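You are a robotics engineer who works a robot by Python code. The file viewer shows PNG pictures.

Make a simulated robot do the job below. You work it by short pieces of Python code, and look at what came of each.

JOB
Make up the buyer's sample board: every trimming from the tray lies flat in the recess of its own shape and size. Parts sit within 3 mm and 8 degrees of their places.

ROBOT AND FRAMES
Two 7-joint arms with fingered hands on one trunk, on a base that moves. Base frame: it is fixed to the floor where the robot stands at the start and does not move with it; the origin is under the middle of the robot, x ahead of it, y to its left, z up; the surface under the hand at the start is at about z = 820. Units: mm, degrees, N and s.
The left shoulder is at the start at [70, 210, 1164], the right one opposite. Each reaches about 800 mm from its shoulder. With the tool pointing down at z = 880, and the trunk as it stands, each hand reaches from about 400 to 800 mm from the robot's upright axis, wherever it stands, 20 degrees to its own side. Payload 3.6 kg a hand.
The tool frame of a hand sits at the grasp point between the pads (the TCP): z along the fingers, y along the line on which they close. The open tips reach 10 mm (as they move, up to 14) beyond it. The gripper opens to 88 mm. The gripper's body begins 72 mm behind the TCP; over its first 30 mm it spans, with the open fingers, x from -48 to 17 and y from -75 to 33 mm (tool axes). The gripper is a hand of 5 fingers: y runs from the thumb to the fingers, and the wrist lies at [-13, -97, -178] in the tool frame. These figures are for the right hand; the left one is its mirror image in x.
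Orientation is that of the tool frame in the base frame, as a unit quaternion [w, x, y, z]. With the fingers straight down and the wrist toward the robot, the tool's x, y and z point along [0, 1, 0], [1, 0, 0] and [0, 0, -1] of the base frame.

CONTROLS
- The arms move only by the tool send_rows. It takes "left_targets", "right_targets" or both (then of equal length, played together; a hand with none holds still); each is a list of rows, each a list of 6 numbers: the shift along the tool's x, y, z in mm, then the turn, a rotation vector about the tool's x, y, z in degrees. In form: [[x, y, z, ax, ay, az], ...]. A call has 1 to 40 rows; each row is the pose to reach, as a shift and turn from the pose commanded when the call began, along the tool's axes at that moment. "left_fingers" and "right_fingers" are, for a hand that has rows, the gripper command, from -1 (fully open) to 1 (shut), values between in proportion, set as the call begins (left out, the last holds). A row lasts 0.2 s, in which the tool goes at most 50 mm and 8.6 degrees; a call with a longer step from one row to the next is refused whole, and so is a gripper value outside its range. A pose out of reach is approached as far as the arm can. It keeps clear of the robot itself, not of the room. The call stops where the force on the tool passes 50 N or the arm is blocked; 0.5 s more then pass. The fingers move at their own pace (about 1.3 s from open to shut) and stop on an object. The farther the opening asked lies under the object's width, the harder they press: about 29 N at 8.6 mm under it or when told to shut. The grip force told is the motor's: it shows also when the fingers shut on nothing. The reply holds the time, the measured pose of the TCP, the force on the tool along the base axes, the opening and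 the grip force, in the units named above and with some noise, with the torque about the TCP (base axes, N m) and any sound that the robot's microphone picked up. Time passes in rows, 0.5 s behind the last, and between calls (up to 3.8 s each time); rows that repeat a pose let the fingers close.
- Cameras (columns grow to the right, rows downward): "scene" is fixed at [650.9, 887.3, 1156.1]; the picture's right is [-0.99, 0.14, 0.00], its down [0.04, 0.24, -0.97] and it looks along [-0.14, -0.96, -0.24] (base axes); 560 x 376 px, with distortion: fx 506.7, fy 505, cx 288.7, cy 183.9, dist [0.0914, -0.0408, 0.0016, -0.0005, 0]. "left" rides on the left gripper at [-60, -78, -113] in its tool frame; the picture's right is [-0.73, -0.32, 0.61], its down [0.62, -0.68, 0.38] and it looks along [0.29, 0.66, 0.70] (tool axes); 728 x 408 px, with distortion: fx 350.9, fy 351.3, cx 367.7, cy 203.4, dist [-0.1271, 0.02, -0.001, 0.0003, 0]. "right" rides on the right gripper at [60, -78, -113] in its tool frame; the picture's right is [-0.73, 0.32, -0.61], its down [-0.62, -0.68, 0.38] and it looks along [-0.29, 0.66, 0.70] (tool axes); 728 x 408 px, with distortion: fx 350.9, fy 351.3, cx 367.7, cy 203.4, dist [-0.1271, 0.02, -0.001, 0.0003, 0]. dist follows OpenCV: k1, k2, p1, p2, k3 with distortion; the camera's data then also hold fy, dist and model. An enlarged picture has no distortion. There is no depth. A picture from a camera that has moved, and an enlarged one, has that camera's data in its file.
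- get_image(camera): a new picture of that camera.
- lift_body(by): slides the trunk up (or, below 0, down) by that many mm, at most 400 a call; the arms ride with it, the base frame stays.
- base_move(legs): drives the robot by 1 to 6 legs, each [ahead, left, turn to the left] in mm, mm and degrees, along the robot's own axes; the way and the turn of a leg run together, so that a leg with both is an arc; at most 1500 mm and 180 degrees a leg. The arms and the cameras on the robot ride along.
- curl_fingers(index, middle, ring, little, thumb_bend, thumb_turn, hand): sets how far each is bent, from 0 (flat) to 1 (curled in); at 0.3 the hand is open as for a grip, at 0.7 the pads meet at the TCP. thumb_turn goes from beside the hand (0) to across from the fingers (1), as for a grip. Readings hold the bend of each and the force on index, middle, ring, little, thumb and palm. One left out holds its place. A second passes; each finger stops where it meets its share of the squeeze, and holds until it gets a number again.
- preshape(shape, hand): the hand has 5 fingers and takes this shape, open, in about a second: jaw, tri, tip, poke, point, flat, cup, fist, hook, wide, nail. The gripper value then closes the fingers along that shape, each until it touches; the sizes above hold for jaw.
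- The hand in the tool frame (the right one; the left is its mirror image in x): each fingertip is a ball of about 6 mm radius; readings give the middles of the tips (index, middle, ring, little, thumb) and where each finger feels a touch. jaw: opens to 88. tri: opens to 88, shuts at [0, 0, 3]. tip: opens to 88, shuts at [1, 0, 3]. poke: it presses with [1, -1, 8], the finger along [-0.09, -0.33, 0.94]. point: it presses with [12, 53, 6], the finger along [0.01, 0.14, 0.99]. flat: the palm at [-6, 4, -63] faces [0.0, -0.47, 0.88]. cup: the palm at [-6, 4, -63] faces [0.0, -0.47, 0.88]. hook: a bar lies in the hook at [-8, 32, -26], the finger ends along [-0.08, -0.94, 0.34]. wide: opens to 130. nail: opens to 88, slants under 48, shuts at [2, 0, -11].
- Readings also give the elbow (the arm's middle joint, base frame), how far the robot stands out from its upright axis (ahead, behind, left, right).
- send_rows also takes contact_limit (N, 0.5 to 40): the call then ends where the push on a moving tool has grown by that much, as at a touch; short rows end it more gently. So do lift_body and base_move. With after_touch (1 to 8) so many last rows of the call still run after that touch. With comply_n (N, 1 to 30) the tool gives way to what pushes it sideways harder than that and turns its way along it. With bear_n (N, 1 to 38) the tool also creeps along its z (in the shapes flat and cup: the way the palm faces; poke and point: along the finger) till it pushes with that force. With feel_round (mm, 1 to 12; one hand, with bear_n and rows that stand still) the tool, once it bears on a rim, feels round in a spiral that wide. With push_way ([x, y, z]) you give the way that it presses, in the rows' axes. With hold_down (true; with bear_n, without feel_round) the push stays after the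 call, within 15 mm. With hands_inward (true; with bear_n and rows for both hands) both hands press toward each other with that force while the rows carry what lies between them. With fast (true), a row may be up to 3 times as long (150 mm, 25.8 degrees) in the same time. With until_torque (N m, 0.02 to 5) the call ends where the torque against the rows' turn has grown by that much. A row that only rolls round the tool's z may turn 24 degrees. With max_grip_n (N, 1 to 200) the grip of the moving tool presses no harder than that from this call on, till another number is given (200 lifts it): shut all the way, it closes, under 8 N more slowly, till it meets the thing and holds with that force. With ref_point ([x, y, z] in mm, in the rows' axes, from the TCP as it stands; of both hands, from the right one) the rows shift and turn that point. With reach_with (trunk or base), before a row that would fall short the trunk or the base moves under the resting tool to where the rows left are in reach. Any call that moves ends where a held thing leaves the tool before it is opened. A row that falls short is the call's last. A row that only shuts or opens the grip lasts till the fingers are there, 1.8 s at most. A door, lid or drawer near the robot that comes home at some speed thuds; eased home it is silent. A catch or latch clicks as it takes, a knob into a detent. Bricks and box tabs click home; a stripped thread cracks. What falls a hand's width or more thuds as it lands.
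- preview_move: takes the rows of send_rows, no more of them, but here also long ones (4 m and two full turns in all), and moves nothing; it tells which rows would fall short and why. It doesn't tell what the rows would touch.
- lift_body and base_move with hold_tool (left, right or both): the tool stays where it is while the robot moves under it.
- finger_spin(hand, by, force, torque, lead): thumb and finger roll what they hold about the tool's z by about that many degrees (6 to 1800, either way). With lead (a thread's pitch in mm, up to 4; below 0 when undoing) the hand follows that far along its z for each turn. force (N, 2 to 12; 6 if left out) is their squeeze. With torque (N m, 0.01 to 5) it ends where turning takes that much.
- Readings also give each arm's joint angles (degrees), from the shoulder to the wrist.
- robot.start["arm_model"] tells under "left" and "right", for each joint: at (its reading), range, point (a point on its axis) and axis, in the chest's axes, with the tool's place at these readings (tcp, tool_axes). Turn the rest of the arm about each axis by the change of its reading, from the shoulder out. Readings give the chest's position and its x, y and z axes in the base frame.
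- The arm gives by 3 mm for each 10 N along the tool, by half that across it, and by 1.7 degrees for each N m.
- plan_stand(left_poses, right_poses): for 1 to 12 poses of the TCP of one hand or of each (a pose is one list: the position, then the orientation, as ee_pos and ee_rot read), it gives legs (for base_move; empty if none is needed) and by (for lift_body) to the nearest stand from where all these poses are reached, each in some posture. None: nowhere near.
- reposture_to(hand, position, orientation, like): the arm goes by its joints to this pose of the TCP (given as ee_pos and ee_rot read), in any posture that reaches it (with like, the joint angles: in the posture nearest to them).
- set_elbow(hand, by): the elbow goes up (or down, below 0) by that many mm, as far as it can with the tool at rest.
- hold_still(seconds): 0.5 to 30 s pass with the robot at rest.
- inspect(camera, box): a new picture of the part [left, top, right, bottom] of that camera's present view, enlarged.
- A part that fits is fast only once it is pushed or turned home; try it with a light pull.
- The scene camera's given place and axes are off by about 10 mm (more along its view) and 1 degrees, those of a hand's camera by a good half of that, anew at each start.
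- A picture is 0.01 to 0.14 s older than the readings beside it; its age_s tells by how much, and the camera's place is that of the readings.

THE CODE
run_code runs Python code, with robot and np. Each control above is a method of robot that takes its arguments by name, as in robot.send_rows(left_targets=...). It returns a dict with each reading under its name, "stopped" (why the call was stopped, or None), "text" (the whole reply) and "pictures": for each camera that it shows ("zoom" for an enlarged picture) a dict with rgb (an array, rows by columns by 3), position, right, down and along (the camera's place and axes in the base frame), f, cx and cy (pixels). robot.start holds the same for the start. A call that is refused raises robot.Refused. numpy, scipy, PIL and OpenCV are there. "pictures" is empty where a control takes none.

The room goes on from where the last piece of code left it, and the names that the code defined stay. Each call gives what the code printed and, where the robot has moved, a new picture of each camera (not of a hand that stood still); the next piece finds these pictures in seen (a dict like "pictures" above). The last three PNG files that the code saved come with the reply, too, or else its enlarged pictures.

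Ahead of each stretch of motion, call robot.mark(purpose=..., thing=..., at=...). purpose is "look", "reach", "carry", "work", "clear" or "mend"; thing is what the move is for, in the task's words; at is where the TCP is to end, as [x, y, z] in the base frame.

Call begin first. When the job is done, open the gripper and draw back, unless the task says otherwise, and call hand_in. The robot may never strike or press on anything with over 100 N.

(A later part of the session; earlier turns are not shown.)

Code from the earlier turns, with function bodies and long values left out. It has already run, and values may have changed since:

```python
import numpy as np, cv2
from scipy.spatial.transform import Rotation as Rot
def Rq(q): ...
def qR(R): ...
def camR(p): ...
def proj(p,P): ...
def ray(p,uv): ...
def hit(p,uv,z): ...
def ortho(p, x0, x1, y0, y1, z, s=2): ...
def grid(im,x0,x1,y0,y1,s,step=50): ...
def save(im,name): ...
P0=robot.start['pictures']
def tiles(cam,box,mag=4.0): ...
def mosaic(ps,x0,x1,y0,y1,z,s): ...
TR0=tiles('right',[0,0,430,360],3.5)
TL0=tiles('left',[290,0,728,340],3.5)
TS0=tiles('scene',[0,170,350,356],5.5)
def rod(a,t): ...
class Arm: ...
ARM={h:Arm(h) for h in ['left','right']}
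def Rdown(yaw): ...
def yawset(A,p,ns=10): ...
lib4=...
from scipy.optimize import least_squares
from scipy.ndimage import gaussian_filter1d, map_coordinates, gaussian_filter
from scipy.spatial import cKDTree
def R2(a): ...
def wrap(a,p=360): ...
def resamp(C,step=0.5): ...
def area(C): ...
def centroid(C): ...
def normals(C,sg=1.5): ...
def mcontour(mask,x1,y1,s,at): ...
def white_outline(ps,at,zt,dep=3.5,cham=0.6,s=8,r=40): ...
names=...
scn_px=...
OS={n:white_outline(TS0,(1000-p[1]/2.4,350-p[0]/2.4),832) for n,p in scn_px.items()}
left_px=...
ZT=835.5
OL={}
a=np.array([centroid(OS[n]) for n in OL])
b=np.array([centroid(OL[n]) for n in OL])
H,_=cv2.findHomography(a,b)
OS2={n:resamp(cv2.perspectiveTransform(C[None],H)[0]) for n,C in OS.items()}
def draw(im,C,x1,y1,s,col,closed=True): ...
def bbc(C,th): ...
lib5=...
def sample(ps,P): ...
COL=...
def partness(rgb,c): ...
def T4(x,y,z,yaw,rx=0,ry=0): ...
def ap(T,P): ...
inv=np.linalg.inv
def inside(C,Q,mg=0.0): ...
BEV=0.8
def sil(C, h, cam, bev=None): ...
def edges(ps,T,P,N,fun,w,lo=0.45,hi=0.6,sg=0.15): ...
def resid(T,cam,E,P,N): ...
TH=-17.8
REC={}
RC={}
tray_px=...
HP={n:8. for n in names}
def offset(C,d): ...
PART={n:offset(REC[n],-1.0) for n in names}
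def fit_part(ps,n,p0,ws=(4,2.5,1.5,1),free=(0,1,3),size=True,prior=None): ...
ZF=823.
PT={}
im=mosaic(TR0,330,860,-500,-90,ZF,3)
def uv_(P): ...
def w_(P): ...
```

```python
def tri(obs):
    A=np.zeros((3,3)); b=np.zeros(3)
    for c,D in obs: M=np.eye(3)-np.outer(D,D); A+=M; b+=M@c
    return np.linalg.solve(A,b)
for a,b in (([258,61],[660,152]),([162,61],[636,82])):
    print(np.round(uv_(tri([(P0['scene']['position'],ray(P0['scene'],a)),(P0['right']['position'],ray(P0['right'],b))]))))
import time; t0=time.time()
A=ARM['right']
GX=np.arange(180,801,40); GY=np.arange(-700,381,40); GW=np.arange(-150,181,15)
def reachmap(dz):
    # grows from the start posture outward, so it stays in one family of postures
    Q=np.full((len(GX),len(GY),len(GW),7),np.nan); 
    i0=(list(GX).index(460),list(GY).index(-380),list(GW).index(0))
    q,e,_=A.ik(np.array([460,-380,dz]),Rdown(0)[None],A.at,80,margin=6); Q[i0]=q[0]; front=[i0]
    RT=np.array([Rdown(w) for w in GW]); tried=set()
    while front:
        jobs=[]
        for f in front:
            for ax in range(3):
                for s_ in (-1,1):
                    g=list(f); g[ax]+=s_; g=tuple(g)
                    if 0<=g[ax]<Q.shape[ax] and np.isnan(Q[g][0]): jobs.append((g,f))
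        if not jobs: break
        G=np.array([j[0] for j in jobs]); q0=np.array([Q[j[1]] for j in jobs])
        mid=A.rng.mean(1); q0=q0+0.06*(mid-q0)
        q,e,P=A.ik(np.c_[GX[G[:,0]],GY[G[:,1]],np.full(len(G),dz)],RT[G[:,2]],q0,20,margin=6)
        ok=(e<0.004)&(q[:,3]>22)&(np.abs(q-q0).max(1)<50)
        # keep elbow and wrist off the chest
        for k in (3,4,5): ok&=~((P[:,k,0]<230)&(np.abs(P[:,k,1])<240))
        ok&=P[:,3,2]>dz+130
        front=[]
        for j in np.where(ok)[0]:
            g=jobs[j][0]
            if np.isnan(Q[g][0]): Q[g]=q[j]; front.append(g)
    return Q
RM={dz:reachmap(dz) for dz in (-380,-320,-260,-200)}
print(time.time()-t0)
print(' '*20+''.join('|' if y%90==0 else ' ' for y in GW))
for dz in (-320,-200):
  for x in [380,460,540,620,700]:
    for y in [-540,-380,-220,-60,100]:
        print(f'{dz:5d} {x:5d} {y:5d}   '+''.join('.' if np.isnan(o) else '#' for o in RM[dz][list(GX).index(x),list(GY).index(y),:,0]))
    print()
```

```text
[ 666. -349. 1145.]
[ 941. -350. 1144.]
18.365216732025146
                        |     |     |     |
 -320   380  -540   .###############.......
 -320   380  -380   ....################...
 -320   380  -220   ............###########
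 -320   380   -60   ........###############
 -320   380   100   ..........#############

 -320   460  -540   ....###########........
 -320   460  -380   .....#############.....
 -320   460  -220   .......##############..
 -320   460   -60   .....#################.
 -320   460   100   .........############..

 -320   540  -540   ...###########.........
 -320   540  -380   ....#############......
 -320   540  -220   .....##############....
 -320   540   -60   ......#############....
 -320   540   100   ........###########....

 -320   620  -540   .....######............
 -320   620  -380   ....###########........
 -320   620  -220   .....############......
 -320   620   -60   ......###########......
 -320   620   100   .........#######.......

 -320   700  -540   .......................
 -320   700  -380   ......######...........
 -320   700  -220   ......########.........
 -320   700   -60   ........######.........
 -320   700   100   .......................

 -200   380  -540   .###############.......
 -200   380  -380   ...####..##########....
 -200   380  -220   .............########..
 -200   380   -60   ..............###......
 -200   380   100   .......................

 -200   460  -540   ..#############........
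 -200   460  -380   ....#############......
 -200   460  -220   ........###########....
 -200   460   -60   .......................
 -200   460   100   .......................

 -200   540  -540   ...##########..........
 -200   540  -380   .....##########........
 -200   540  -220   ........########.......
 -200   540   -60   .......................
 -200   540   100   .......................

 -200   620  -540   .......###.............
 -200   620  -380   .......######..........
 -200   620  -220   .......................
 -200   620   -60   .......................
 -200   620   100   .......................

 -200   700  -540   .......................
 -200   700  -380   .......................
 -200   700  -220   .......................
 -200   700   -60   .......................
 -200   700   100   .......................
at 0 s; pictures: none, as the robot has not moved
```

```python
GAM=dict(bloop=[0,90],dumb=[0],klock=[0,90],redD=[0,90],oval=[0],toggle=[90],gtri=[0,60,120],trap=[0,90],oring=list(range(0,180,15)),hex=[0,60,120],block=[0,90],rtri=[0,60,120],pull=[0],yglide=[0,90],oloop=[0,90],snap=[0,90],gglide=[0,90],blackD=[90],ghook=[0,90],yring=list(range(0,180,15)))
SYM={n:1 for n in names}; SYM.update(bloop=2,oval=2,toggle=2,gtri=3,rtri=3,oring=12,yring=12,hex=6,yglide=2,oloop=2,gglide=2)
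from scipy.ndimage import distance_transform_edt
OKM={dz:~np.isnan(Q[...,0]) for dz,Q in RM.items()}
def reach(hand,stand,dz,p,psi):
    ub,vb,hd=stand; d=(np.asarray(p)-[ub,vb])@R2(hd); w=wrap(np.asarray(psi,float)-hd)
    if hand=='left': d=d*[1,-1]; w=-w
    ix=np.stack([(d[...,0]-GX[0])/40+0*w,(d[...,1]-GY[0])/40+0*w,(w-GW[0])/15])
    return map_coordinates(OKM[dz].astype(float),ix.reshape(3,-1),order=1,cval=0).reshape(w.shape)>0.7
OPT={}
for n in names:
    o=[]
    for g in GAM[n]:
        for fl in (0,180):
            pk=wrap(PT[n][3]-TH+g+fl)
            for k in range(SYM[n]):
                pl=wrap(g+fl+k*360/SYM[n])
                if abs(pk)<=125 and abs(pl)<=125: o.append((pk,pl))
    o=np.array(o); pu=uv_(PT[n][:2])
    wr=pu[None]-150*np.c_[np.cos(np.radians(o[:,0])),np.sin(np.radians(o[:,0]))]
    OPT[n]=o[(wr[:,1]>-290)|(wr[:,0]<560)]
def cover(hand,stand,dz):
    out={}
    for n in names:
        o=OPT[n]; ok=reach(hand,stand,dz,uv_(PT[n][:2]),o[:,0])&reach(hand,stand,dz,uv_(RC[n]),o[:,1])
        if ok.any(): out[n]=o[ok]
    return out
for ub in (75,150,220):
  res=[]
  for dz in (-380,-320,-260):
    for vb in range(-100,500,25):
        for hd in range(-60,61,15):
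            L=cover('left',(ub,vb,hd),dz); R=cover('right',(ub,vb,hd),dz); res.append((len(set(L)|set(R)),dz,vb,hd,list(L),list(R)))
  res.sort(key=lambda r:-r[0]); print('ub',ub)
  for r in res[:4]: print(r,'missing',[n for n in names if n not in r[4]+r[5]])
  print('never',[n for n in names if not any(n in r[4]+r[5] for r in res)])
  best=max(((len(set(a[4]+a[5]+b[4]+b[5])),a,b) for a in res[:150] for b in res),key=lambda t:t[0]); print(best)
```

```text
ub 75
(16, -380, -25, -30, ['klock', 'redD', 'oval', 'gtri', 'trap', 'oring', 'hex', 'rtri', 'pull', 'yglide', 'oloop', 'snap', 'gglide', 'blackD', 'ghook', 'yring'], []) missing ['bloop', 'dumb', 'toggle', 'block']
(16, -320, 0, -30, ['dumb', 'klock', 'oval', 'gtri', 'trap', 'oring', 'hex', 'rtri', 'pull', 'yglide', 'oloop', 'snap', 'gglide', 'blackD', 'ghook', 'yring'], []) missing ['bloop', 'redD', 'toggle', 'block']
(16, -320, 325, 15, [], ['dumb', 'oval', 'gtri', 'trap', 'oring', 'hex', 'block', 'rtri', 'pull', 'yglide', 'oloop', 'snap', 'gglide', 'blackD', 'ghook', 'yring']) missing ['bloop', 'klock', 'redD', 'toggle']
(16, -260, 300, 15, [], ['dumb', 'oval', 'gtri', 'trap', 'oring', 'hex', 'block', 'rtri', 'pull', 'yglide', 'oloop', 'snap', 'gglide', 'blackD', 'ghook', 'yring']) missing ['bloop', 'klock', 'redD', 'toggle']
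never ['toggle']
(19, (16, -380, -25, -30, ['klock', 'redD', 'oval', 'gtri', 'trap', 'oring', 'hex', 'rtri', 'pull', 'yglide', 'oloop', 'snap', 'gglide', 'blackD', 'ghook', 'yring'], []), (14, -260, 225, -45, ['bloop', 'dumb', 'oval', 'gtri', 'trap', 'oring', 'hex', 'block', 'pull', 'yglide', 'oloop', 'snap', 'gglide', 'yring'], []))
ub 150
(17, -320, -50, -15, ['bloop', 'dumb', 'klock', 'oval', 'gtri', 'trap', 'oring', 'hex', 'rtri', 'pull', 'yglide', 'oloop', 'snap', 'gglide', 'blackD', 'ghook', 'yring'], []) missing ['redD', 'toggle', 'block']
(17, -260, 300, 15, [], ['bloop', 'dumb', 'klock', 'oval', 'toggle', 'gtri', 'oring', 'hex', 'block', 'rtri', 'yglide', 'oloop', 'snap', 'gglide', 'blackD', 'ghook', 'yring']) missing ['redD', 'trap', 'pull']
(17, -260, 325, 15, [], ['bloop', 'dumb', 'klock', 'oval', 'toggle', 'gtri', 'oring', 'hex', 'block', 'rtri', 'yglide', 'oloop', 'snap', 'gglide', 'blackD', 'ghook', 'yring']) missing ['redD', 'trap', 'pull']
(17, -260, 375, 15, [], ['bloop', 'dumb', 'klock', 'redD', 'oval', 'gtri', 'oring', 'hex', 'block', 'rtri', 'yglide', 'oloop', 'snap', 'gglide', 'blackD', 'ghook', 'yring']) missing ['toggle', 'trap', 'pull']
never []
(20, (17, -260, 300, 15, [], ['bloop', 'dumb', 'klock', 'oval', 'toggle', 'gtri', 'oring', 'hex', 'block', 'rtri', 'yglide', 'oloop', 'snap', 'gglide', 'blackD', 'ghook', 'yring']), (16, -380, -100, -15, ['klock', 'redD', 'oval', 'toggle', 'gtri', 'trap', 'oring', 'hex', 'rtri', 'pull', 'yglide', 'oloop', 'snap', 'gglide', 'ghook', 'yring'], []))
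ub 220
(19, -320, 450, 0, [], ['bloop', 'dumb', 'klock', 'redD', 'oval', 'gtri', 'trap', 'oring', 'hex', 'block', 'rtri', 'pull', 'yglide', 'oloop', 'snap', 'gglide', 'blackD', 'ghook', 'yring']) missing ['toggle']
(19, -320, 475, 0, [], ['bloop', 'dumb', 'klock', 'redD', 'oval', 'gtri', 'trap', 'oring', 'hex', 'block', 'rtri', 'pull', 'yglide', 'oloop', 'snap', 'gglide', 'blackD', 'ghook', 'yring']) missing ['toggle']
(19, -260, 450, 0, [], ['bloop', 'dumb', 'klock', 'redD', 'oval', 'gtri', 'trap', 'oring', 'hex', 'block', 'rtri', 'pull', 'yglide', 'oloop', 'snap', 'gglide', 'blackD', 'ghook', 'yring']) missing ['toggle']
(19, -260, 475, 0, [], ['bloop', 'dumb', 'klock', 'redD', 'oval', 'gtri', 'trap', 'oring', 'hex', 'block', 'rtri', 'pull', 'yglide', 'oloop', 'snap', 'gglide', 'blackD', 'ghook', 'yring']) missing ['toggle']
never []
(20, (19, -320, 450, 0, [], ['bloop', 'dumb', 'klock', 'redD', 'oval', 'gtri', 'trap', 'oring', 'hex', 'block', 'rtri', 'pull', 'yglide', 'oloop', 'snap', 'gglide', 'blackD', 'ghook', 'yring']), (18, -380, 325, 0, [], ['bloop', 'dumb', 'klock', 'oval', 'toggle', 'gtri', 'trap', 'oring', 'hex', 'block', 'rtri', 'yglide', 'oloop', 'snap', 'gglide', 'blackD', 'ghook', 'yring']))
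at 0 s; pictures: none, as the robot has not moved
```

```python
lib6=r'''
from scipy.interpolate import PchipInterpolator, CubicSpline
ST={'r':robot.start}; LOG=[]
def upd(r,tag=''):
    ST['r']={**ST['r'],**{k:v for k,v in r.items() if k!='pictures'}}; LOG.append((tag,{k:v for k,v in r.items() if k not in('pictures',)})); return r
def pose(h): return np.array(ST['r'][h+'_ee_pos'],float),Rq(ST['r'][h+'_ee_rot'])
def yawof(R): return np.degrees(np.arctan2(R[1,1],R[0,1]))
def torows(h,poses):
    p0,R0=pose(h)
    return [np.r_[R0.T@(p-p0),np.degrees(Rot.from_matrix(R0.T@R).as_rotvec())].round(3).tolist() for p,R in poses]
def path(h,wps,v=42,w=7.5,nmin=2,rad=25):
    # wps: [(pos,yaw)], corners rounded; eased at both ends
    p0,R0=pose(h); y0=yawof(R0); pts=[np.r_[p0,y0]]
    for p,y in wps: pts.append(np.r_[p,y])
    pts=np.array(pts,float); pts[0,3]=pts[1,3]+wrap(pts[0,3]-pts[1,3])
    seg=np.maximum(np.linalg.norm(np.diff(pts[:,:3],axis=0),axis=1),np.abs(np.diff(pts[:,3]))*v/w)+1e-6
    d=np.r_[0,np.cumsum(seg)]; t=np.linspace(0,d[-1],400); D=np.stack([np.interp(t,d,pts[:,k]) for k in range(4)],1)
    if len(wps)>1:
        sg=rad/2/(d[-1]/399); m=min(int(4*sg)+1,398)
        E=np.vstack([2*D[0]-D[m:0:-1],D,2*D[-1]-D[-2:-m-2:-1]]); D=gaussian_filter1d(E,sg,axis=0)[m:-m]
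    s=np.r_[0,np.cumsum(np.maximum(np.linalg.norm(np.diff(D[:,:3],axis=0),axis=1),np.abs(np.diff(D[:,3]))*v/w)+1e-9)]
    for n in range(nmin,80):
        i=np.arange(n); sp=np.minimum(1,np.minimum((i+1)/2.6,(n-i)/3.2)); 
        if s[-1]*sp.max()/sp.sum()<=v: break
    u=np.cumsum(sp)/sp.sum(); O=np.stack([np.interp(u*s[-1],s,D[:,k]) for k in range(4)],1); O[-1]=pts[-1]
    tilt=Rot.from_matrix(R0@Rdown(y0).T).as_rotvec()
    return [(o[:3],Rot.from_rotvec(tilt*(1-uu)).as_matrix()@Rdown(o[3])) for o,uu in zip(O,u)]
def show(h='right'):
    r=ST['r']; p,R=pose(h)
    print(f"t={r['time_s']} {h} pos {p.round(1)} yaw {yawof(R):.2f} z-axis {R[:2,2].round(4)} F {r[h+'_contact_force']} w {r[h+'_grip_width']} gf {r[h+'_grip_force']} q {r[h+'_joint angles']} stop {r['stopped']}")
def go(h,wps,fing=None,v=42,w=7.5,rad=25,hold=0,check=True,**kw):
    rows=torows(h,path(h,wps,v,w,rad=rad)); rows+=[rows[-1]]*hold
    a={h+'_targets':rows}
    if check:
        pv=robot.preview_move(**a)
        if not pvok(pv): print('PREVIEW:',pv['text']); raise RuntimeError('preview')
    if fing is not None: a[h+'_fingers']=fing
    r=upd(robot.send_rows(**a,**kw),'go'); show(h); return r
'''
exec(lib6)
rows=torows('left',path('left',[([400,200,1130],5),([357,397,1070],0)],rad=150))
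pv=robot.preview_move(left_targets=rows); print(len(rows),pv)
```

```text
13 {'stopped': None, 'text': 'left hand would fall short: row 9, 10, 11, 12, 13 (row 9: joint 1, 6 at its end (1 is at the shoulder); short by 10.0 mm and 0.0 degrees; another posture of the arm reaches the last pose; with reach_with the robot looks for a place from which the rows are in reach)\nleft fingertips at the last pose, as now bent (base frame): [[405.0, 393.0, 1068.0], [406.0, 407.0, 1067.0], [406.0, 421.0, 1070.0], [404.0, 434.0, 1086.0], [306.0, 398.0, 1069.0]]', 'left hand would fall short': 'row 9, 10, 11, 12, 13 (row 9: joint 1, 6 at its end (1 is at the shoulder); short by 10.0 mm and 0.0 degrees; another posture of the arm reaches the last pose; with reach_with the robot looks for a place from which the rows are in reach)', 'left fingertips at the last pose, as now bent (base frame)': [[405.0, 393.0, 1068.0], [406.0, 407.0, 1067.0], [406.0, 421.0, 1070.0], [404.0, 434.0, 1086.0], [306.0, 398.0, 1069.0]], 'pictures': {}}
at 0 s; pictures: scene
```

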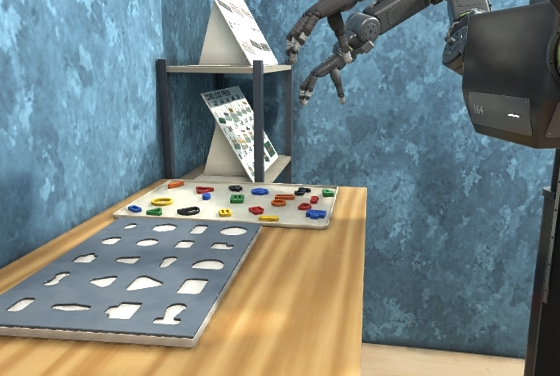

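```python
def pvok(pv): return 'would fall short' not in pv['text'] or 'no row' in pv['text']
for wps in ([([520,200,1100],5),([400,430,1050],0)],[([520,200,1080],0),([357,397,1050],0)],[([540,200,1080],0),([420,450,1060],-15)],[([500,200,1060],10),([400,430,1020],10)],[([520,200,1100],15),([420,450,1080],25)],[([560,250,1080],0),([380,480,1060],0)]):
    rows=torows('left',path('left',wps,rad=150)); pv=robot.preview_move(left_targets=rows); print(wps,len(rows),pv['text'].split('\n')[0][:250])
```

```text
[([520, 200, 1100], 5), ([400, 430, 1050], 0)] 14 every row is in reach
[([520, 200, 1080], 0), ([357, 397, 1050], 0)] 14 every row is in reach
[([540, 200, 1080], 0), ([420, 450, 1060], -15)] 14 every row is in reach
[([500, 200, 1060], 10), ([400, 430, 1020], 10)] 14 every row is in reach
[([520, 200, 1100], 15), ([420, 450, 1080], 25)] 14 left hand would fall short: row 12, 13, 14 (row 12: joint 3, 6 at its end (1 is at the shoulder); short by 31.0 mm and 1.0 degrees; another posture of the arm reaches the last pose; with reach_with the robot looks for a place from which the rows are 
[([560, 250, 1080], 0), ([380, 480, 1060], 0)] 16 every row is in reach
at 0 s; pictures: scene
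```

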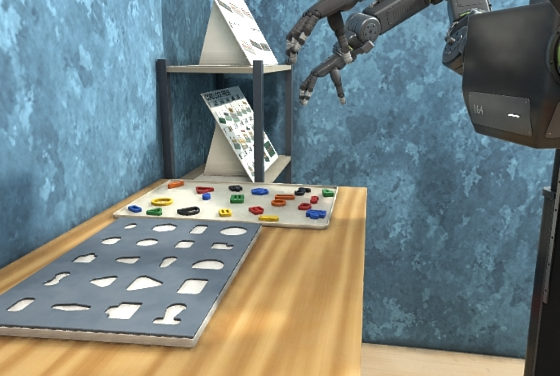

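```python
def pvok(pv): return pv['text'].startswith('every row is in reach')
robot.mark(purpose='clear',thing='left hand, out of the way of the sample board',at=[380,410,1055])
r=go('left',[([520,200,1080],-5),([380,410,1055],-20)],rad=150)
print(r['text'])
```

```text
t=4.0 left pos [ 378.   411.4 1054.9] yaw -20.20 z-axis [0.0049 0.0034] F [0.7, -0.9, -0.1] w 87.7 gf 0.1 q [129.2, 107.1, -107.5, 123.1, 93.0, -75.7, -2.0] stop None
time_s: 4.0
left_ee_pos: [378.0, 411.4, 1054.9]
left_ee_rot: [0.0, 0.82, 0.572, 0.003]
left_contact_force: [0.7, -0.9, -0.1]
left_moment: [0.0, 0.01, -0.05]
left_grip_width: 87.7
left_grip_force: 0.1
left_shape: jaw
left_bend: [0.3, 0.3, 0.3, 0.3, 0.3, 0.97]
left_finger forces: [0.0, 0.0, 0.0, 0.1, 0.0, 0.0]
left_fingertips: [[-5.4, 49.0, 2.2], [9.5, 50.6, 3.3], [22.7, 49.7, -0.5], [36.2, 48.2, -16.0], [-0.4, -50.0, 1.0]]
left_joint angles: [129.2, 107.1, -107.5, 123.1, 93.0, -75.7, -2.0]
left_elbow: [24.5, 510.8, 1118.3]
right_ee_pos: [355.4, -395.0, 1050.6]
right_ee_rot: [-0.001, 0.707, 0.708, -0.001]
right_contact_force: [-0.8, 0.0, -0.3]
right_moment: [0.0, -0.02, -0.04]
right_grip_width: 87.9
right_grip_force: 0.0
right_shape: jaw
right_bend: [0.3, 0.3, 0.3, 0.3, 0.3, 0.97]
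right_finger forces: [0.0, 0.0, 0.0, 0.0, 0.1, 0.1]
right_fingertips: [[5.1, 48.2, 1.9], [-9.0, 50.0, 2.7], [-22.7, 50.4, 0.6], [-36.5, 48.8, -15.3], [0.3, -49.3, 0.7]]
right_joint angles: [27.8, 134.1, -39.5, 135.5, 99.3, -26.8, 26.5]
right_elbow: [-4.9, -442.9, 1350.8]
left joints allow a turn about the tool's z of: [40.0, -40.0]
trunk travel left (down, up): [-700.0, 240.0]
robot x, y, heading: [-1.8, 4.7, -0.0]
stands out: [444.0, 267.0, 574.0, 515.0]
chest position: [1.1, 0.1, 1166.2]
chest axes: [[1.0, 0.0, -0.0008], [0.0, 1.0, -0.0002], [0.0008, 0.0002, 1.0]]
at 4 s; pictures: scene, left
```

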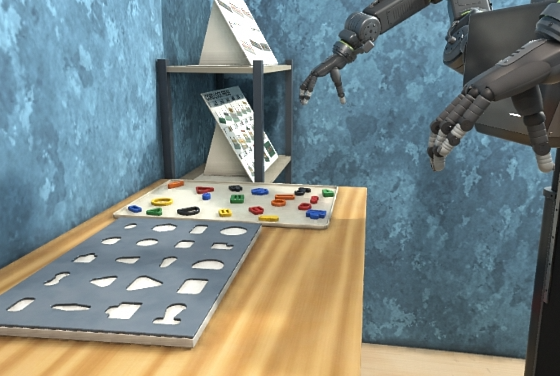

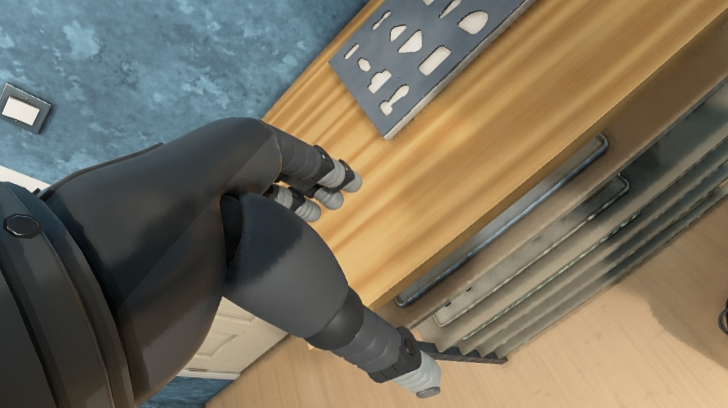

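```python
pl=seen['left']
z=robot.inspect(camera='left',box=[380,100,728,400])['pictures']['zoom']; save(cv2.resize(z['rgb'],None,fx=2,fy=2,interpolation=cv2.INTER_CUBIC),'a.png')
print('cam',uv_(pl['position']))
print('floor line',uv_(hit(pl,[[508,361],[600,290],[715,207]],0)).round())
print('table edge',uv_(hit(pl,[[366,305],[550,165],[720,18]],820)).round())
print('base',uv_(hit(pl,[[720,320]],100)).round())
TL1=tiles('left',[325,0,540,140],4)
```

```text
cam [ 153.38711955  448.66771843 1167.4       ]
floor line [[378. 734.   0.]
 [393. 387.   0.]
 [376.   2.   0.]]
table edge [[363. 648. 820.]
 [352. 381. 820.]
 [348. 156. 820.]]
base [[157. 234. 100.]]
at 4 s; pictures: a.png
```

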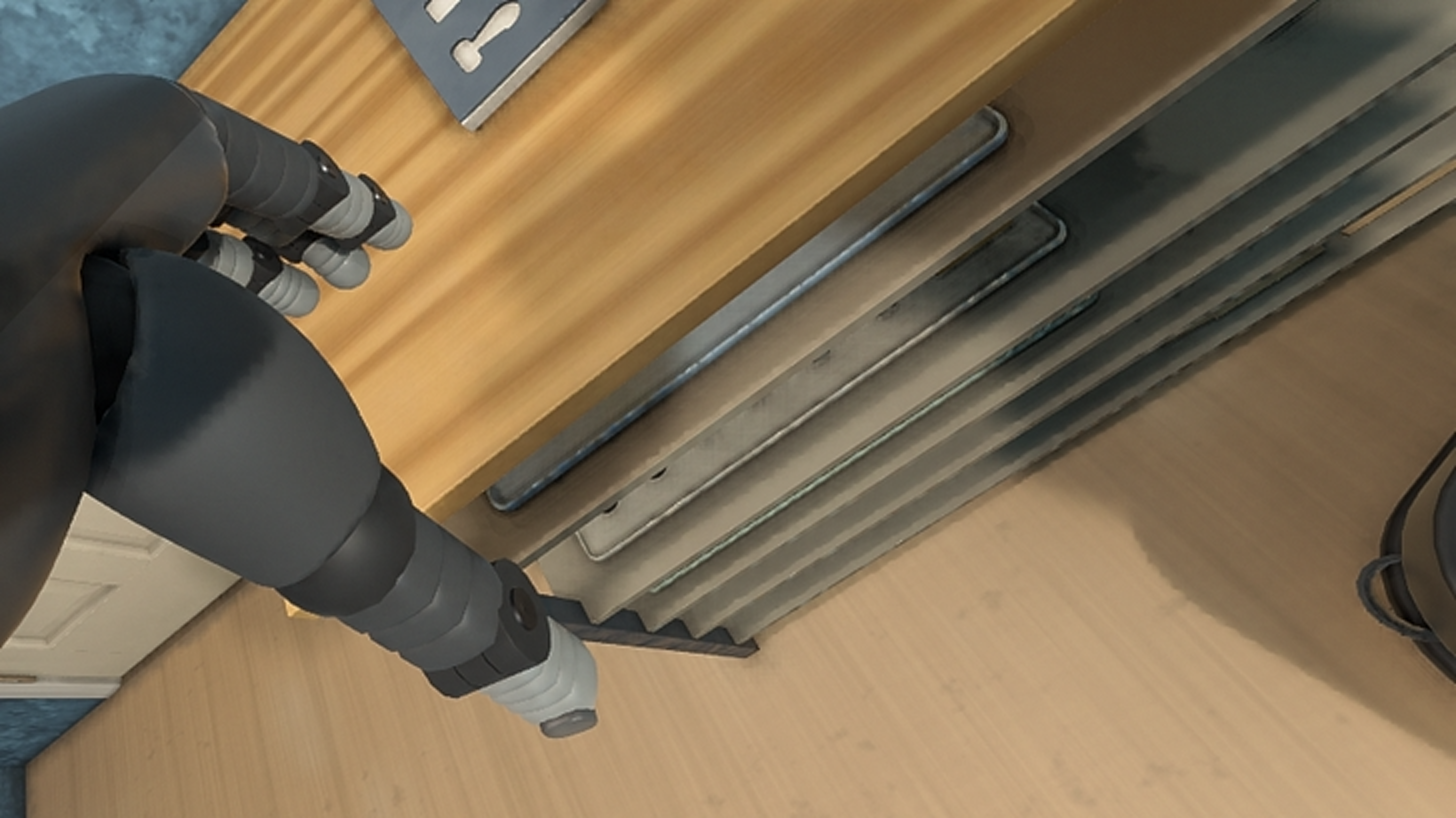

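```python
def basepose():
    r=ST['r']; c=np.array(r['chest position']); ax=np.array(r['chest axes']); return c,np.degrees(np.arctan2(ax[0,1],ax[0,0]))
def hyp(stand,lift):
    # maps a table-frame pose at a hypothetical stand to the pose that stands for it now
    c,hd=basepose()
    def f(p,psi):
        d=(np.array(p[:2])-stand[:2])@R2(stand[2]); return np.r_[c[:2]+R2(hd)@d,p[2]-lift],wrap(psi-stand[2])+hd
    return f
def pv_seq(wps,h='right'):
    p0,R0=pose(h); poses=[]; y0=yawof(R0)
    for p,y in wps:
        n=int(abs(y-y0)//80)+1
        for k in range(1,n+1): poses.append((p0+(p-p0)*k/n,Rdown(y0+(y-y0)*k/n)))
        p0,y0=p,y
    pv=robot.preview_move(**{h+'_targets':torows(h,poses)}); return pvok(pv),pv['text'].split('\n')[0]
def test(n,pk,pl,stand,lift,stand2=None):
    f=hyp(np.array(stand,float),lift); g=hyp(np.array(stand if stand2 is None else stand2,float),lift); a=uv_(PT[n][:2]); b=uv_(RC[n])
    mid=f(np.r_[np.array(stand[:2])+R2(stand[2])@[520,-250],900],stand[2])
    return pv_seq([mid,f(np.r_[a,880],pk),f(np.r_[a,820],pk),f(np.r_[a,880],pk),g(np.r_[b,880],pl),g(np.r_[b,832],pl)])
t0=time.time()
for n in names:
    o=OPT[n]; o=o[np.argsort(np.abs(o-10).max(1))][:3]
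    for pk,pl in o:
        ok,tx=test(n,pk,pl,(65,310,17.8),0); print(n,round(pk),round(pl),ok,'' if ok else tx[28:170])
        if ok: break
print(time.time()-t0)
```

```text
bloop 53 0 False  row 2, 3, 4, 5, 6 (row 2: the arm is stretched; short by 52.0 mm and 6.0 degrees; no clear posture reaches the last pose from here; it does w
bloop -37 90 False  row 3, 6, 7 (row 3: the arm is stretched; short by 8.0 mm and 0.0 degrees; no clear posture reaches the last pose from here; it does with the
bloop -37 -90 False  row 3, 5, 6 (row 3: the arm is stretched; short by 8.0 mm and 0.0 degrees; no clear posture reaches the last pose from here; it does with the
dumb 1 0 True 
klock -57 90 False  row 6, 7 (row 6: the arm is stretched; short by 48.0 mm and 13.0 degrees; no clear posture reaches the last pose from here; it does with the 
redD 78 -90 False  row 7, 8 (row 7: joint 3, 6 at its end (1 is at the shoulder); short by 27.0 mm and 11.0 degrees; no clear posture reaches the last pose from
redD -102 90 False  row 8, 9 (row 8: joint 1, 2 at its end (1 is at the shoulder); short by 76.0 mm and 33.0 degrees; no clear posture reaches the last pose from
oval 8 0 True 
toggle -30 90 False  row 2, 3, 4, 5, 6, 7 (row 2: the arm is stretched; short by 60.0 mm and 6.0 degrees; no clear posture reaches the last pose from here; it doe
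toggle -30 -90 False  row 2, 3, 4, 5, 6 (row 2: the arm is stretched; short by 60.0 mm and 6.0 degrees; no clear posture reaches the last pose from here; it does w
gtri 24 0 True 
trap -63 0 True 
oring 5 0 True 
hex 19 0 True 
block 83 0 True 
rtri 24 0 False  row 2, 3, 4 (row 2: the arm is stretched; short by 7.0 mm and 0.0 degrees; another posture of the arm reaches the last pose; with reach_with 
rtri -36 60 True 
pull -86 0 False  row 7, 8 (row 7: joint 1, 2 at its end (1 is at the shoulder); short by 32.0 mm and 9.0 degrees; another posture of the arm reaches the last 
yglide 23 0 True 
oloop 6 90 True 
snap 72 -90 False  row 7, 8 (row 7: joint 3, 6 at its end (1 is at the shoulder); short by 52.0 mm and 13.0 degrees; no clear posture reaches the last pose from
snap -108 90 False  row 8, 9 (row 8: joint 1, 2 at its end (1 is at the shoulder); short by 93.0 mm and 28.0 degrees; another posture of the arm reaches the last
gglide 11 0 True 
blackD -46 90 True 
ghook -53 0 True 
yring 15 15 False  row 3 (row 3: the arm is stretched; short by 10.0 mm and 0.0 degrees; another posture of the arm reaches the last pose; with reach_with the r
yring 0 0 True 
26.005109786987305
at 4 s; pictures: scene
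```

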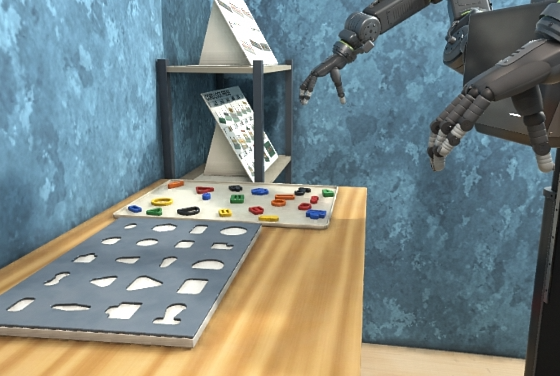

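```python
HARD=dict(bloop=[(53,0),(-37,90)],klock=[(-57,90)],redD=[(78,-90),(-102,90)],toggle=[(-30,90),(-30,-90)],pull=[(-86,0)],snap=[(72,-90),(-108,90),(162,0),(-18,180)],rtri=[(24,0),(-36,60)],trap=[(-63,0),(27,90)],block=[(83,0),(-7,-90)],dumb=[(1,0)],blackD=[(-46,90)])
t0=time.time()
for st,lf in [((65,310,17.8),-70),((65,310,35),0),((65,380,35),-60),((65,300,50),0),((65,380,50),-40)]:
    out=[]
    for n,os_ in HARD.items():
        for pk,pl in os_:
            ok,tx=test(n,pk,pl,st,lf)
            if ok: out.append((n,pk,pl)); break
    print(st,lf,out,round(time.time()-t0))
```

```text
(65, 310, 17.8) -70 [('pull', -86, 0), ('rtri', -36, 60), ('trap', 27, 90), ('block', 83, 0), ('dumb', 1, 0), ('blackD', -46, 90)] 18
(65, 310, 35) 0 [('klock', -57, 90), ('pull', -86, 0), ('snap', -108, 90), ('rtri', -36, 60), ('trap', 27, 90), ('block', 83, 0), ('dumb', 1, 0), ('blackD', -46, 90)] 31
(65, 380, 35) -60 [('bloop', -37, 90), ('klock', -57, 90), ('pull', -86, 0), ('snap', -108, 90), ('rtri', -36, 60), ('trap', 27, 90), ('block', 83, 0), ('dumb', 1, 0), ('blackD', -46, 90)] 43
(65, 300, 50) 0 [('bloop', -37, 90), ('klock', -57, 90), ('rtri', -36, 60), ('block', 83, 0), ('blackD', -46, 90)] 60
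(65, 380, 50) -40 [('bloop', -37, 90), ('klock', -57, 90), ('redD', 78, -90), ('rtri', -36, 60), ('block', 83, 0), ('blackD', -46, 90)] 77
at 4 s; pictures: scene
```

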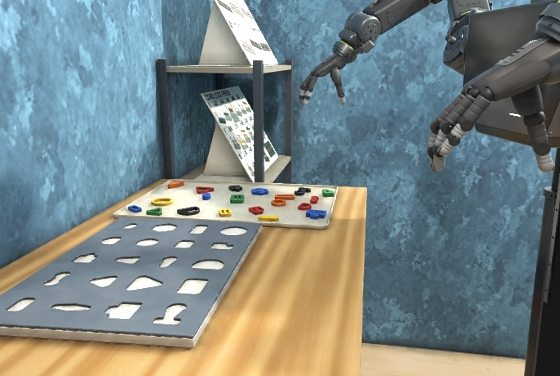

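```python
t0=time.time()
H2=dict(HARD); 
for st,lf in [((65,370,42),-70),((65,330,42),-90),((65,290,35),-90),((65,340,38),-60),((65,400,42),-100)]:
    out=[]
    for n,os_ in H2.items():
        for pk,pl in os_[:2]:
            ok,tx=test(n,pk,pl,st,lf)
            if ok: out.append((n,pk,pl)); break
    print(st,lf,out,round(time.time()-t0))
```

```text
(65, 370, 42) -70 [('bloop', -37, 90), ('klock', -57, 90), ('redD', 78, -90), ('rtri', -36, 60), ('block', 83, 0), ('blackD', -46, 90)] 13
(65, 330, 42) -90 [('bloop', -37, 90), ('klock', -57, 90), ('redD', 78, -90), ('rtri', -36, 60), ('blackD', -46, 90)] 28
(65, 290, 35) -90 [('klock', -57, 90), ('pull', -86, 0), ('rtri', 24, 0), ('block', 83, 0), ('blackD', -46, 90)] 41
(65, 340, 38) -60 [('bloop', -37, 90), ('klock', -57, 90), ('pull', -86, 0), ('rtri', -36, 60), ('trap', 27, 90), ('block', 83, 0), ('blackD', -46, 90)] 54
(65, 400, 42) -100 [('bloop', -37, 90), ('klock', -57, 90), ('redD', 78, -90), ('rtri', -36, 60), ('blackD', -46, 90)] 68
at 4 s; pictures: scene
```

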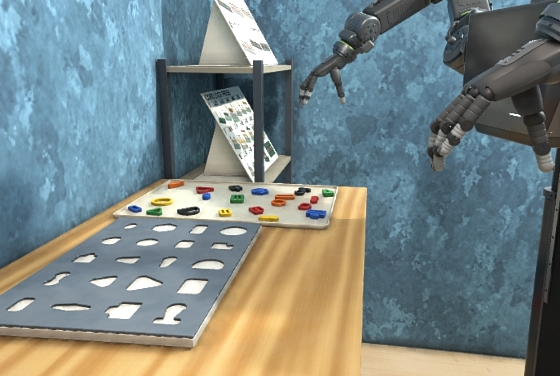

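```python
tgt=w_([60,380]); print(tgt)
robot.mark(purpose='reach',thing='trimmings on the tray and the sample board',at=np.r_[w_([577,260]),1050].round().tolist())
r=upd(robot.base_move(legs=[[float(tgt[0]),float(tgt[1]),0],[0,0,17.2]]),'base'); print(r['text'])
```

```text
[173.29197945 343.46745094]
time_s: 7.2
left_ee_pos: [409.3, 841.2, 1055.5]
left_ee_rot: [0.0, 0.726, 0.688, 0.001]
left_contact_force: [0.6, 0.1, 0.0]
left_moment: [0.01, 0.05, -0.03]
left_grip_width: 87.7
left_grip_force: 0.0
left_shape: jaw
left_bend: [0.3, 0.3, 0.3, 0.3, 0.3, 0.97]
left_finger forces: [0.0, 0.0, 0.1, 0.0, 0.1, 0.0]
left_fingertips: [[-5.4, 49.0, 2.2], [9.5, 50.6, 3.3], [22.7, 49.7, -0.5], [36.2, 48.2, -16.0], [-0.4, -50.0, 1.0]]
left_joint angles: [129.2, 107.1, -107.4, 123.0, 93.3, -75.7, -2.1]
left_elbow: [44.6, 834.3, 1120.6]
right_ee_pos: [624.9, 63.8, 1050.1]
right_ee_rot: [-0.001, 0.594, 0.804, -0.001]
right_contact_force: [0.2, -0.2, -0.3]
right_moment: [0.01, -0.01, 0.03]
right_grip_width: 87.9
right_grip_force: 0.1
right_shape: jaw
right_bend: [0.3, 0.3, 0.3, 0.3, 0.3, 0.97]
right_finger forces: [0.0, 0.0, 0.1, 0.0, 0.0, 0.0]
right_fingertips: [[5.1, 48.2, 1.9], [-9.0, 50.0, 2.7], [-22.7, 50.4, 0.6], [-36.5, 48.8, -15.3], [0.3, -49.3, 0.7]]
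right_joint angles: [27.8, 134.1, -39.5, 135.5, 99.3, -26.9, 26.5]
right_elbow: [296.2, -88.7, 1353.2]
trunk travel left (down, up): [-702.0, 238.0]
robot x, y, heading: [171.7, 336.8, 17.0]
stands out: [444.0, 267.0, 574.0, 515.0]
chest position: [169.4, 337.4, 1165.4]
chest axes: [[0.9558, 0.2939, -0.0008], [-0.2939, 0.9558, -0.0007], [0.0006, 0.0009, 1.0]]
at 7 s; pictures: scene, right, left
```

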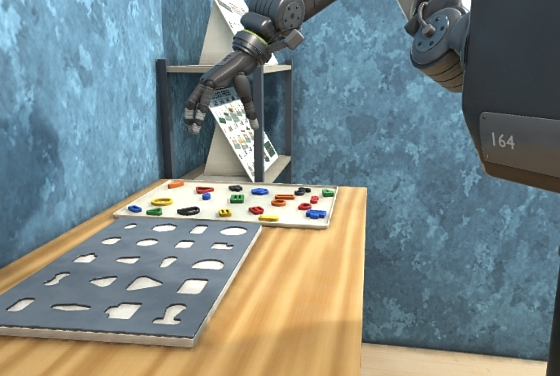

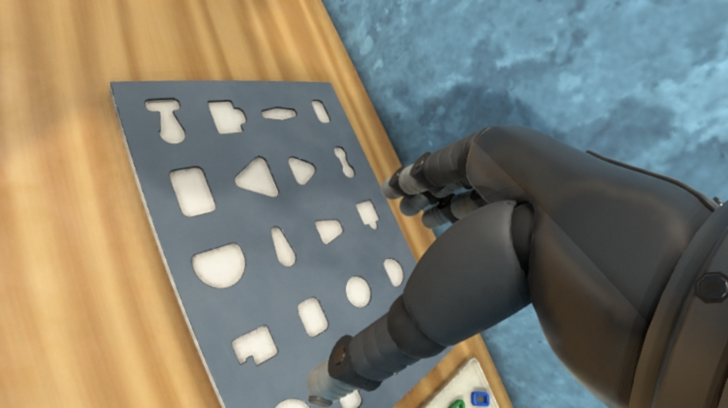

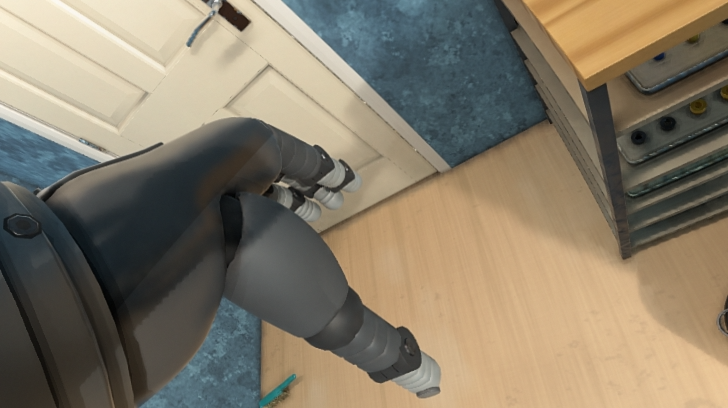

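```python
TR1=tiles('right',[130,85,415,400],5); print(len(TR1))
ST1=dict(ST['r'])
def mosaic_uv(ps,u0,u1,v0,v1,z,s,th=None):
    th=TH if th is None else th
    Rz=Rot.from_euler('z',th,degrees=True).as_matrix()
    q=[{**p,'position':p['position']@Rz,'right':p['right']@Rz,'down':p['down']@Rz,'along':p['along']@Rz} for p in ps]
    return mosaic(q,u0,u1,v0,v1,z,s)
im=mosaic_uv(TR1,555,860,170,510,ZT,4)
for n in names: draw(im,REC[n]+uv_(RC[n]),860,510,4,(255,0,0))
save(im,'a.png')
```

```text
15
at 7 s; pictures: a.png
```

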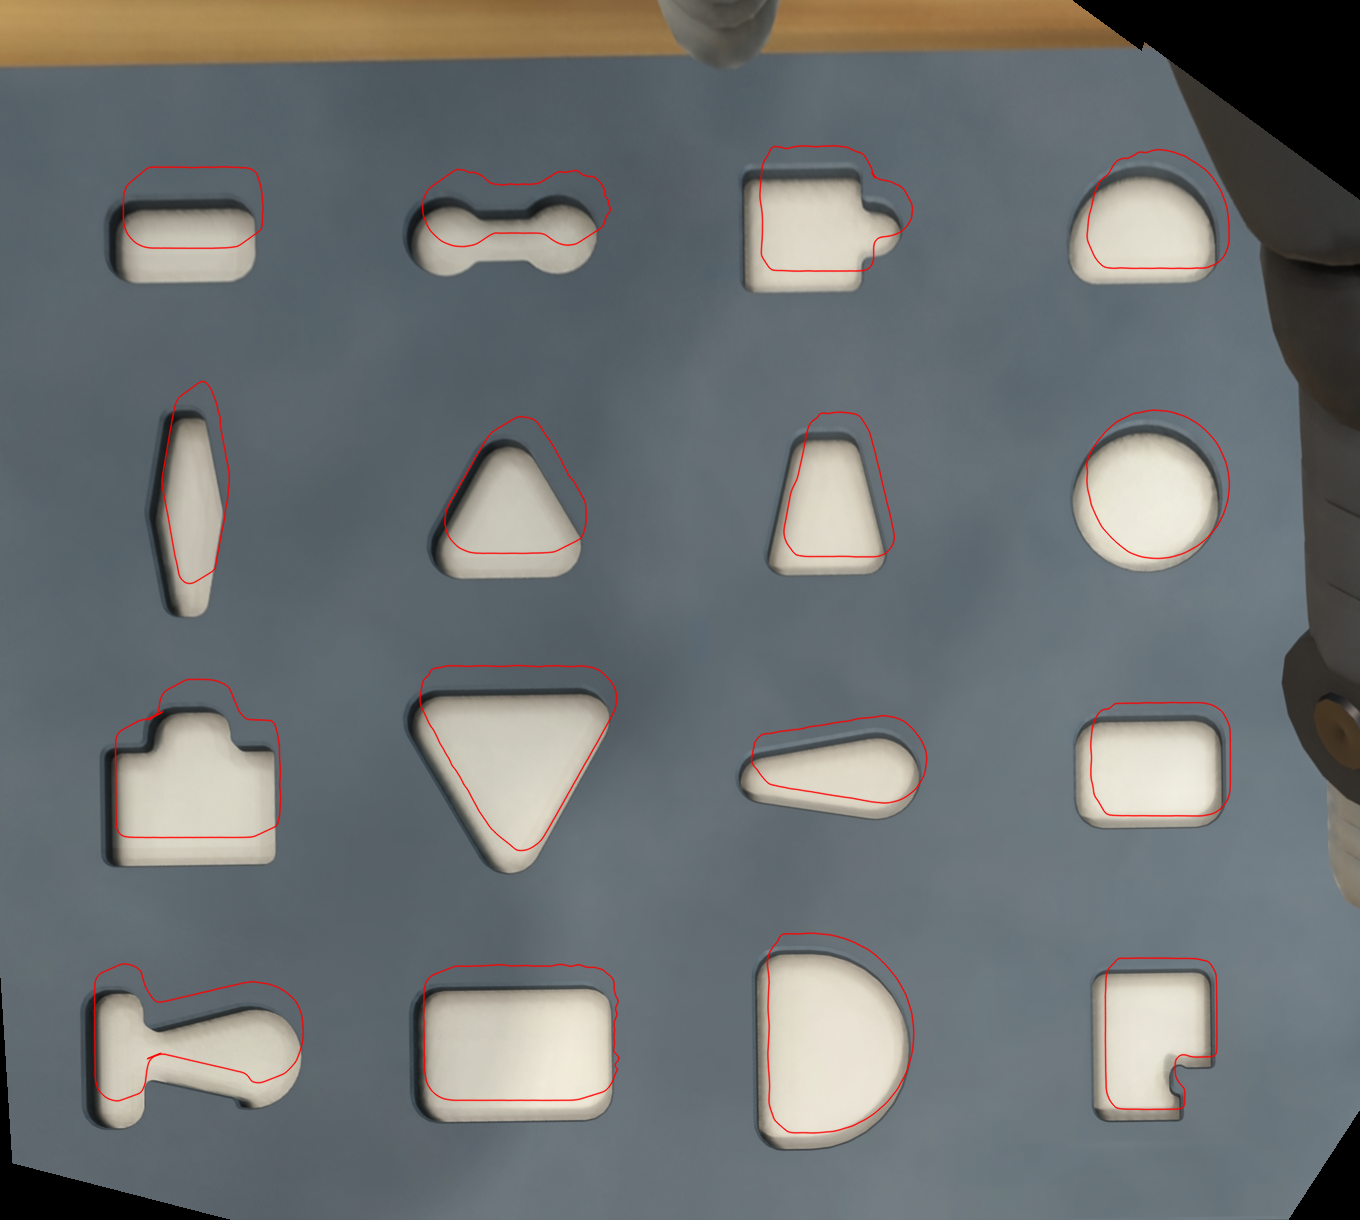

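```python
lib7=r'''
DEP=3.0; CH=0.6
def rsil(C,cam):
    # edge of the white floor as seen; local z=0 is the board's top
    N=normals(C); d=(C-cam[:2])/cam[2]; k=(d*N).sum(1)
    z=np.where(k>0,-DEP,np.where(k>-1,-CH,0.)); off=np.where(k<=-1,CH,0.)
    P=np.c_[C+N*off[:,None],z]
    zs=np.linspace(-DEP,-CH,6); Q=P[:,None,:2]-N[:,None]*0.4-d[:,None]*(zs[None]-z[:,None])[...,None]
    ok=inside(C,Q,0.05).all(1)
    return P,N,ok,k
def whiteness(rgb):
    r=rgb[...,0]; lo=np.nanpercentile(r[:,-8:],60); hi=np.nanpercentile(r[:,:8],60)
    return (np.sqrt(r)-np.sqrt(lo))/max(np.sqrt(hi)-np.sqrt(lo),2.0)
def rec_edges(ps,T,n,w):
    cam=ps[0]['position']; P,N,ok,k=rsil(REC[n],ap(inv(T),cam))
    E,ok2,tt=edges(ps,T,P,N,whiteness,w,lo=0.2,hi=0.35)
    return P,N,E,ok&ok2,tt,k
def fit_rec(ps,n,p0,ws=(3,1.5,0.8),free=(0,1,3),size=True,keep=None):
    p=np.array(list(p0)+[0]*(7-len(p0)),float); cam=ps[0]['position']; fr=list(free)+([6] if size else [])
    for w in ws:
        T=T4(*p[:6]); P,N,E,ok,tt,k=rec_edges(ps,T,n,w)
        if keep is not None: ok&=keep(ap(T,P))
        P=P[ok];N=N[ok];E=E[ok]
        if ok.sum()<12: return p,9,0,(P,N,E)
        def f(x):
            q=p.copy(); q[fr]=x; return np.r_[resid(T4(*q[:6]),cam,E,P,N)-q[6],0.05*(x-p[fr])]
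        r=least_squares(f,p[fr],loss='cauchy',f_scale=max(0.15,w/5)); p[fr]=r.x
    return p,np.median(np.abs(r.fun)),(np.abs(r.fun[:ok.sum()])<0.4).sum()/len(ok),(P,N,E)
MIR=dict(bloop='xy',dumb='y',klock='y',redD='x',oval='xy',toggle='xy',gtri='x',trap='x',oring='xy',hex='xy',block='x',rtri='x',pull='y',yglide='xy',oloop='xy',snap='',gglide='xy',blackD='y',ghook='',yring='xy')
def symm(C,m):
    # m names the mirror axes (x: the axis along local x)
    for a in m:
        M=(C*([1,-1] if a=='x' else [-1,1]))[::-1]; M=resamp(M,0.05); N=normals(C)
        j=cKDTree(M).query(C)[1]; C=resamp(C+0.5*(M[j]-C))
    return C
'''
exec(lib7)
vis=[n for n in names if n not in('oval','hex','oloop','yring')]
O1={n:white_outline(TR1,w_(uv_(RC[n])+[-6,3]),ZT,dep=3.0) for n in vis}
a=np.array([[808-68.8*(names.index(n)//5),461-80.2*(names.index(n)%5)] for n in vis]); b=np.array([R2(TH)@bbc(O1[n],TH+0.5)[0] for n in vis])
b=np.array([R2(TH+0.5)@bbc(O1[n],TH+0.5)[0] for n in vis])
Aff=np.linalg.lstsq(np.c_[a,np.ones(len(a))],b,rcond=None)[0]; print(Aff,np.degrees(np.arctan2(Aff[0,1],Aff[0,0])),np.degrees(np.arctan2(-Aff[1,0],Aff[1,1])),np.linalg.norm(Aff[:2],axis=1))
print((np.c_[a,np.ones(len(a))]@Aff-b).round(2).T)
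th1=-17.15
for n in vis:
    c,_=bbc(O1[n],th1); REC[n]=O1[n]@R2(th1)-c
    p=np.r_[R2(th1)@c,ZT,th1]
    for it in range(3):
        P,N,E,ok,tt,k=rec_edges(TR1,T4(*p),n,0.8)
        ok&=np.abs(k)>0.06
        i=np.arange(len(P)); t=np.interp(i,i[ok],tt[ok],period=len(P)); t=gaussian_filter1d(t,1.2,mode='wrap')
        REC[n]=resamp(gaussian_filter1d(resamp(REC[n]+N*t[:,None]),0.7,axis=0,mode='wrap'))
    c,sz=bbc(REC[n],0); REC[n]=REC[n]-c; print(n,sz.round(1),ok.mean().round(2))
im=np.full((4*300,5*300,3),255,np.uint8)
for i,n in enumerate(names):
    o=np.array([-(i//5)*60-30,-(i%5)*60-30])
    draw(im,REC[n]+o,0,0,5,(255,0,0)); REC[n]=symm(REC[n],MIR[n]); draw(im,REC[n]+o,0,0,5,(0,0,0))
save(im,'a.png')
```

```text
[[ 0.94757103 -0.29030555]
 [ 0.28881067  0.95234642]
 [ 4.60793099 -7.43688458]] -17.033394343524975 -16.87056722456535 [0.99104398 0.99517602]
[[-0.08  0.05 -0.22 -0.04  0.19  0.31 -0.03 -0.   -0.06  0.03 -0.08  0.06 -0.13 -0.11  0.02  0.1 ]
 [-0.1   0.05 -0.26  0.28 -0.14  0.09  0.05 -0.01  0.02  0.09  0.04 -0.06  0.03  0.21 -0.15 -0.15]]
bloop [20.8 34.9] 0.97
dumb [19.8 46.2] 0.96
klock [30.8 39.5] 0.94
redD [29.  36.8] 0.93
toggle [51.7 16.7] 0.98
gtri [34.8 36.1] 0.96
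trap [35.7 28.7] 0.95
oring [36.6 36.7] 0.96
block [39.8 41.4] 0.98
rtri [46.1 49. ] 0.9
pull [21.5 43.8] 0.97
yglide [28. 37.] 0.88
snap [34.7 52.3] 0.96
gglide [33.9 48.3] 0.98
blackD [49.8 37.8] 0.93
ghook [37.9 29.8] 0.9
at 7 s; pictures: a.png
```

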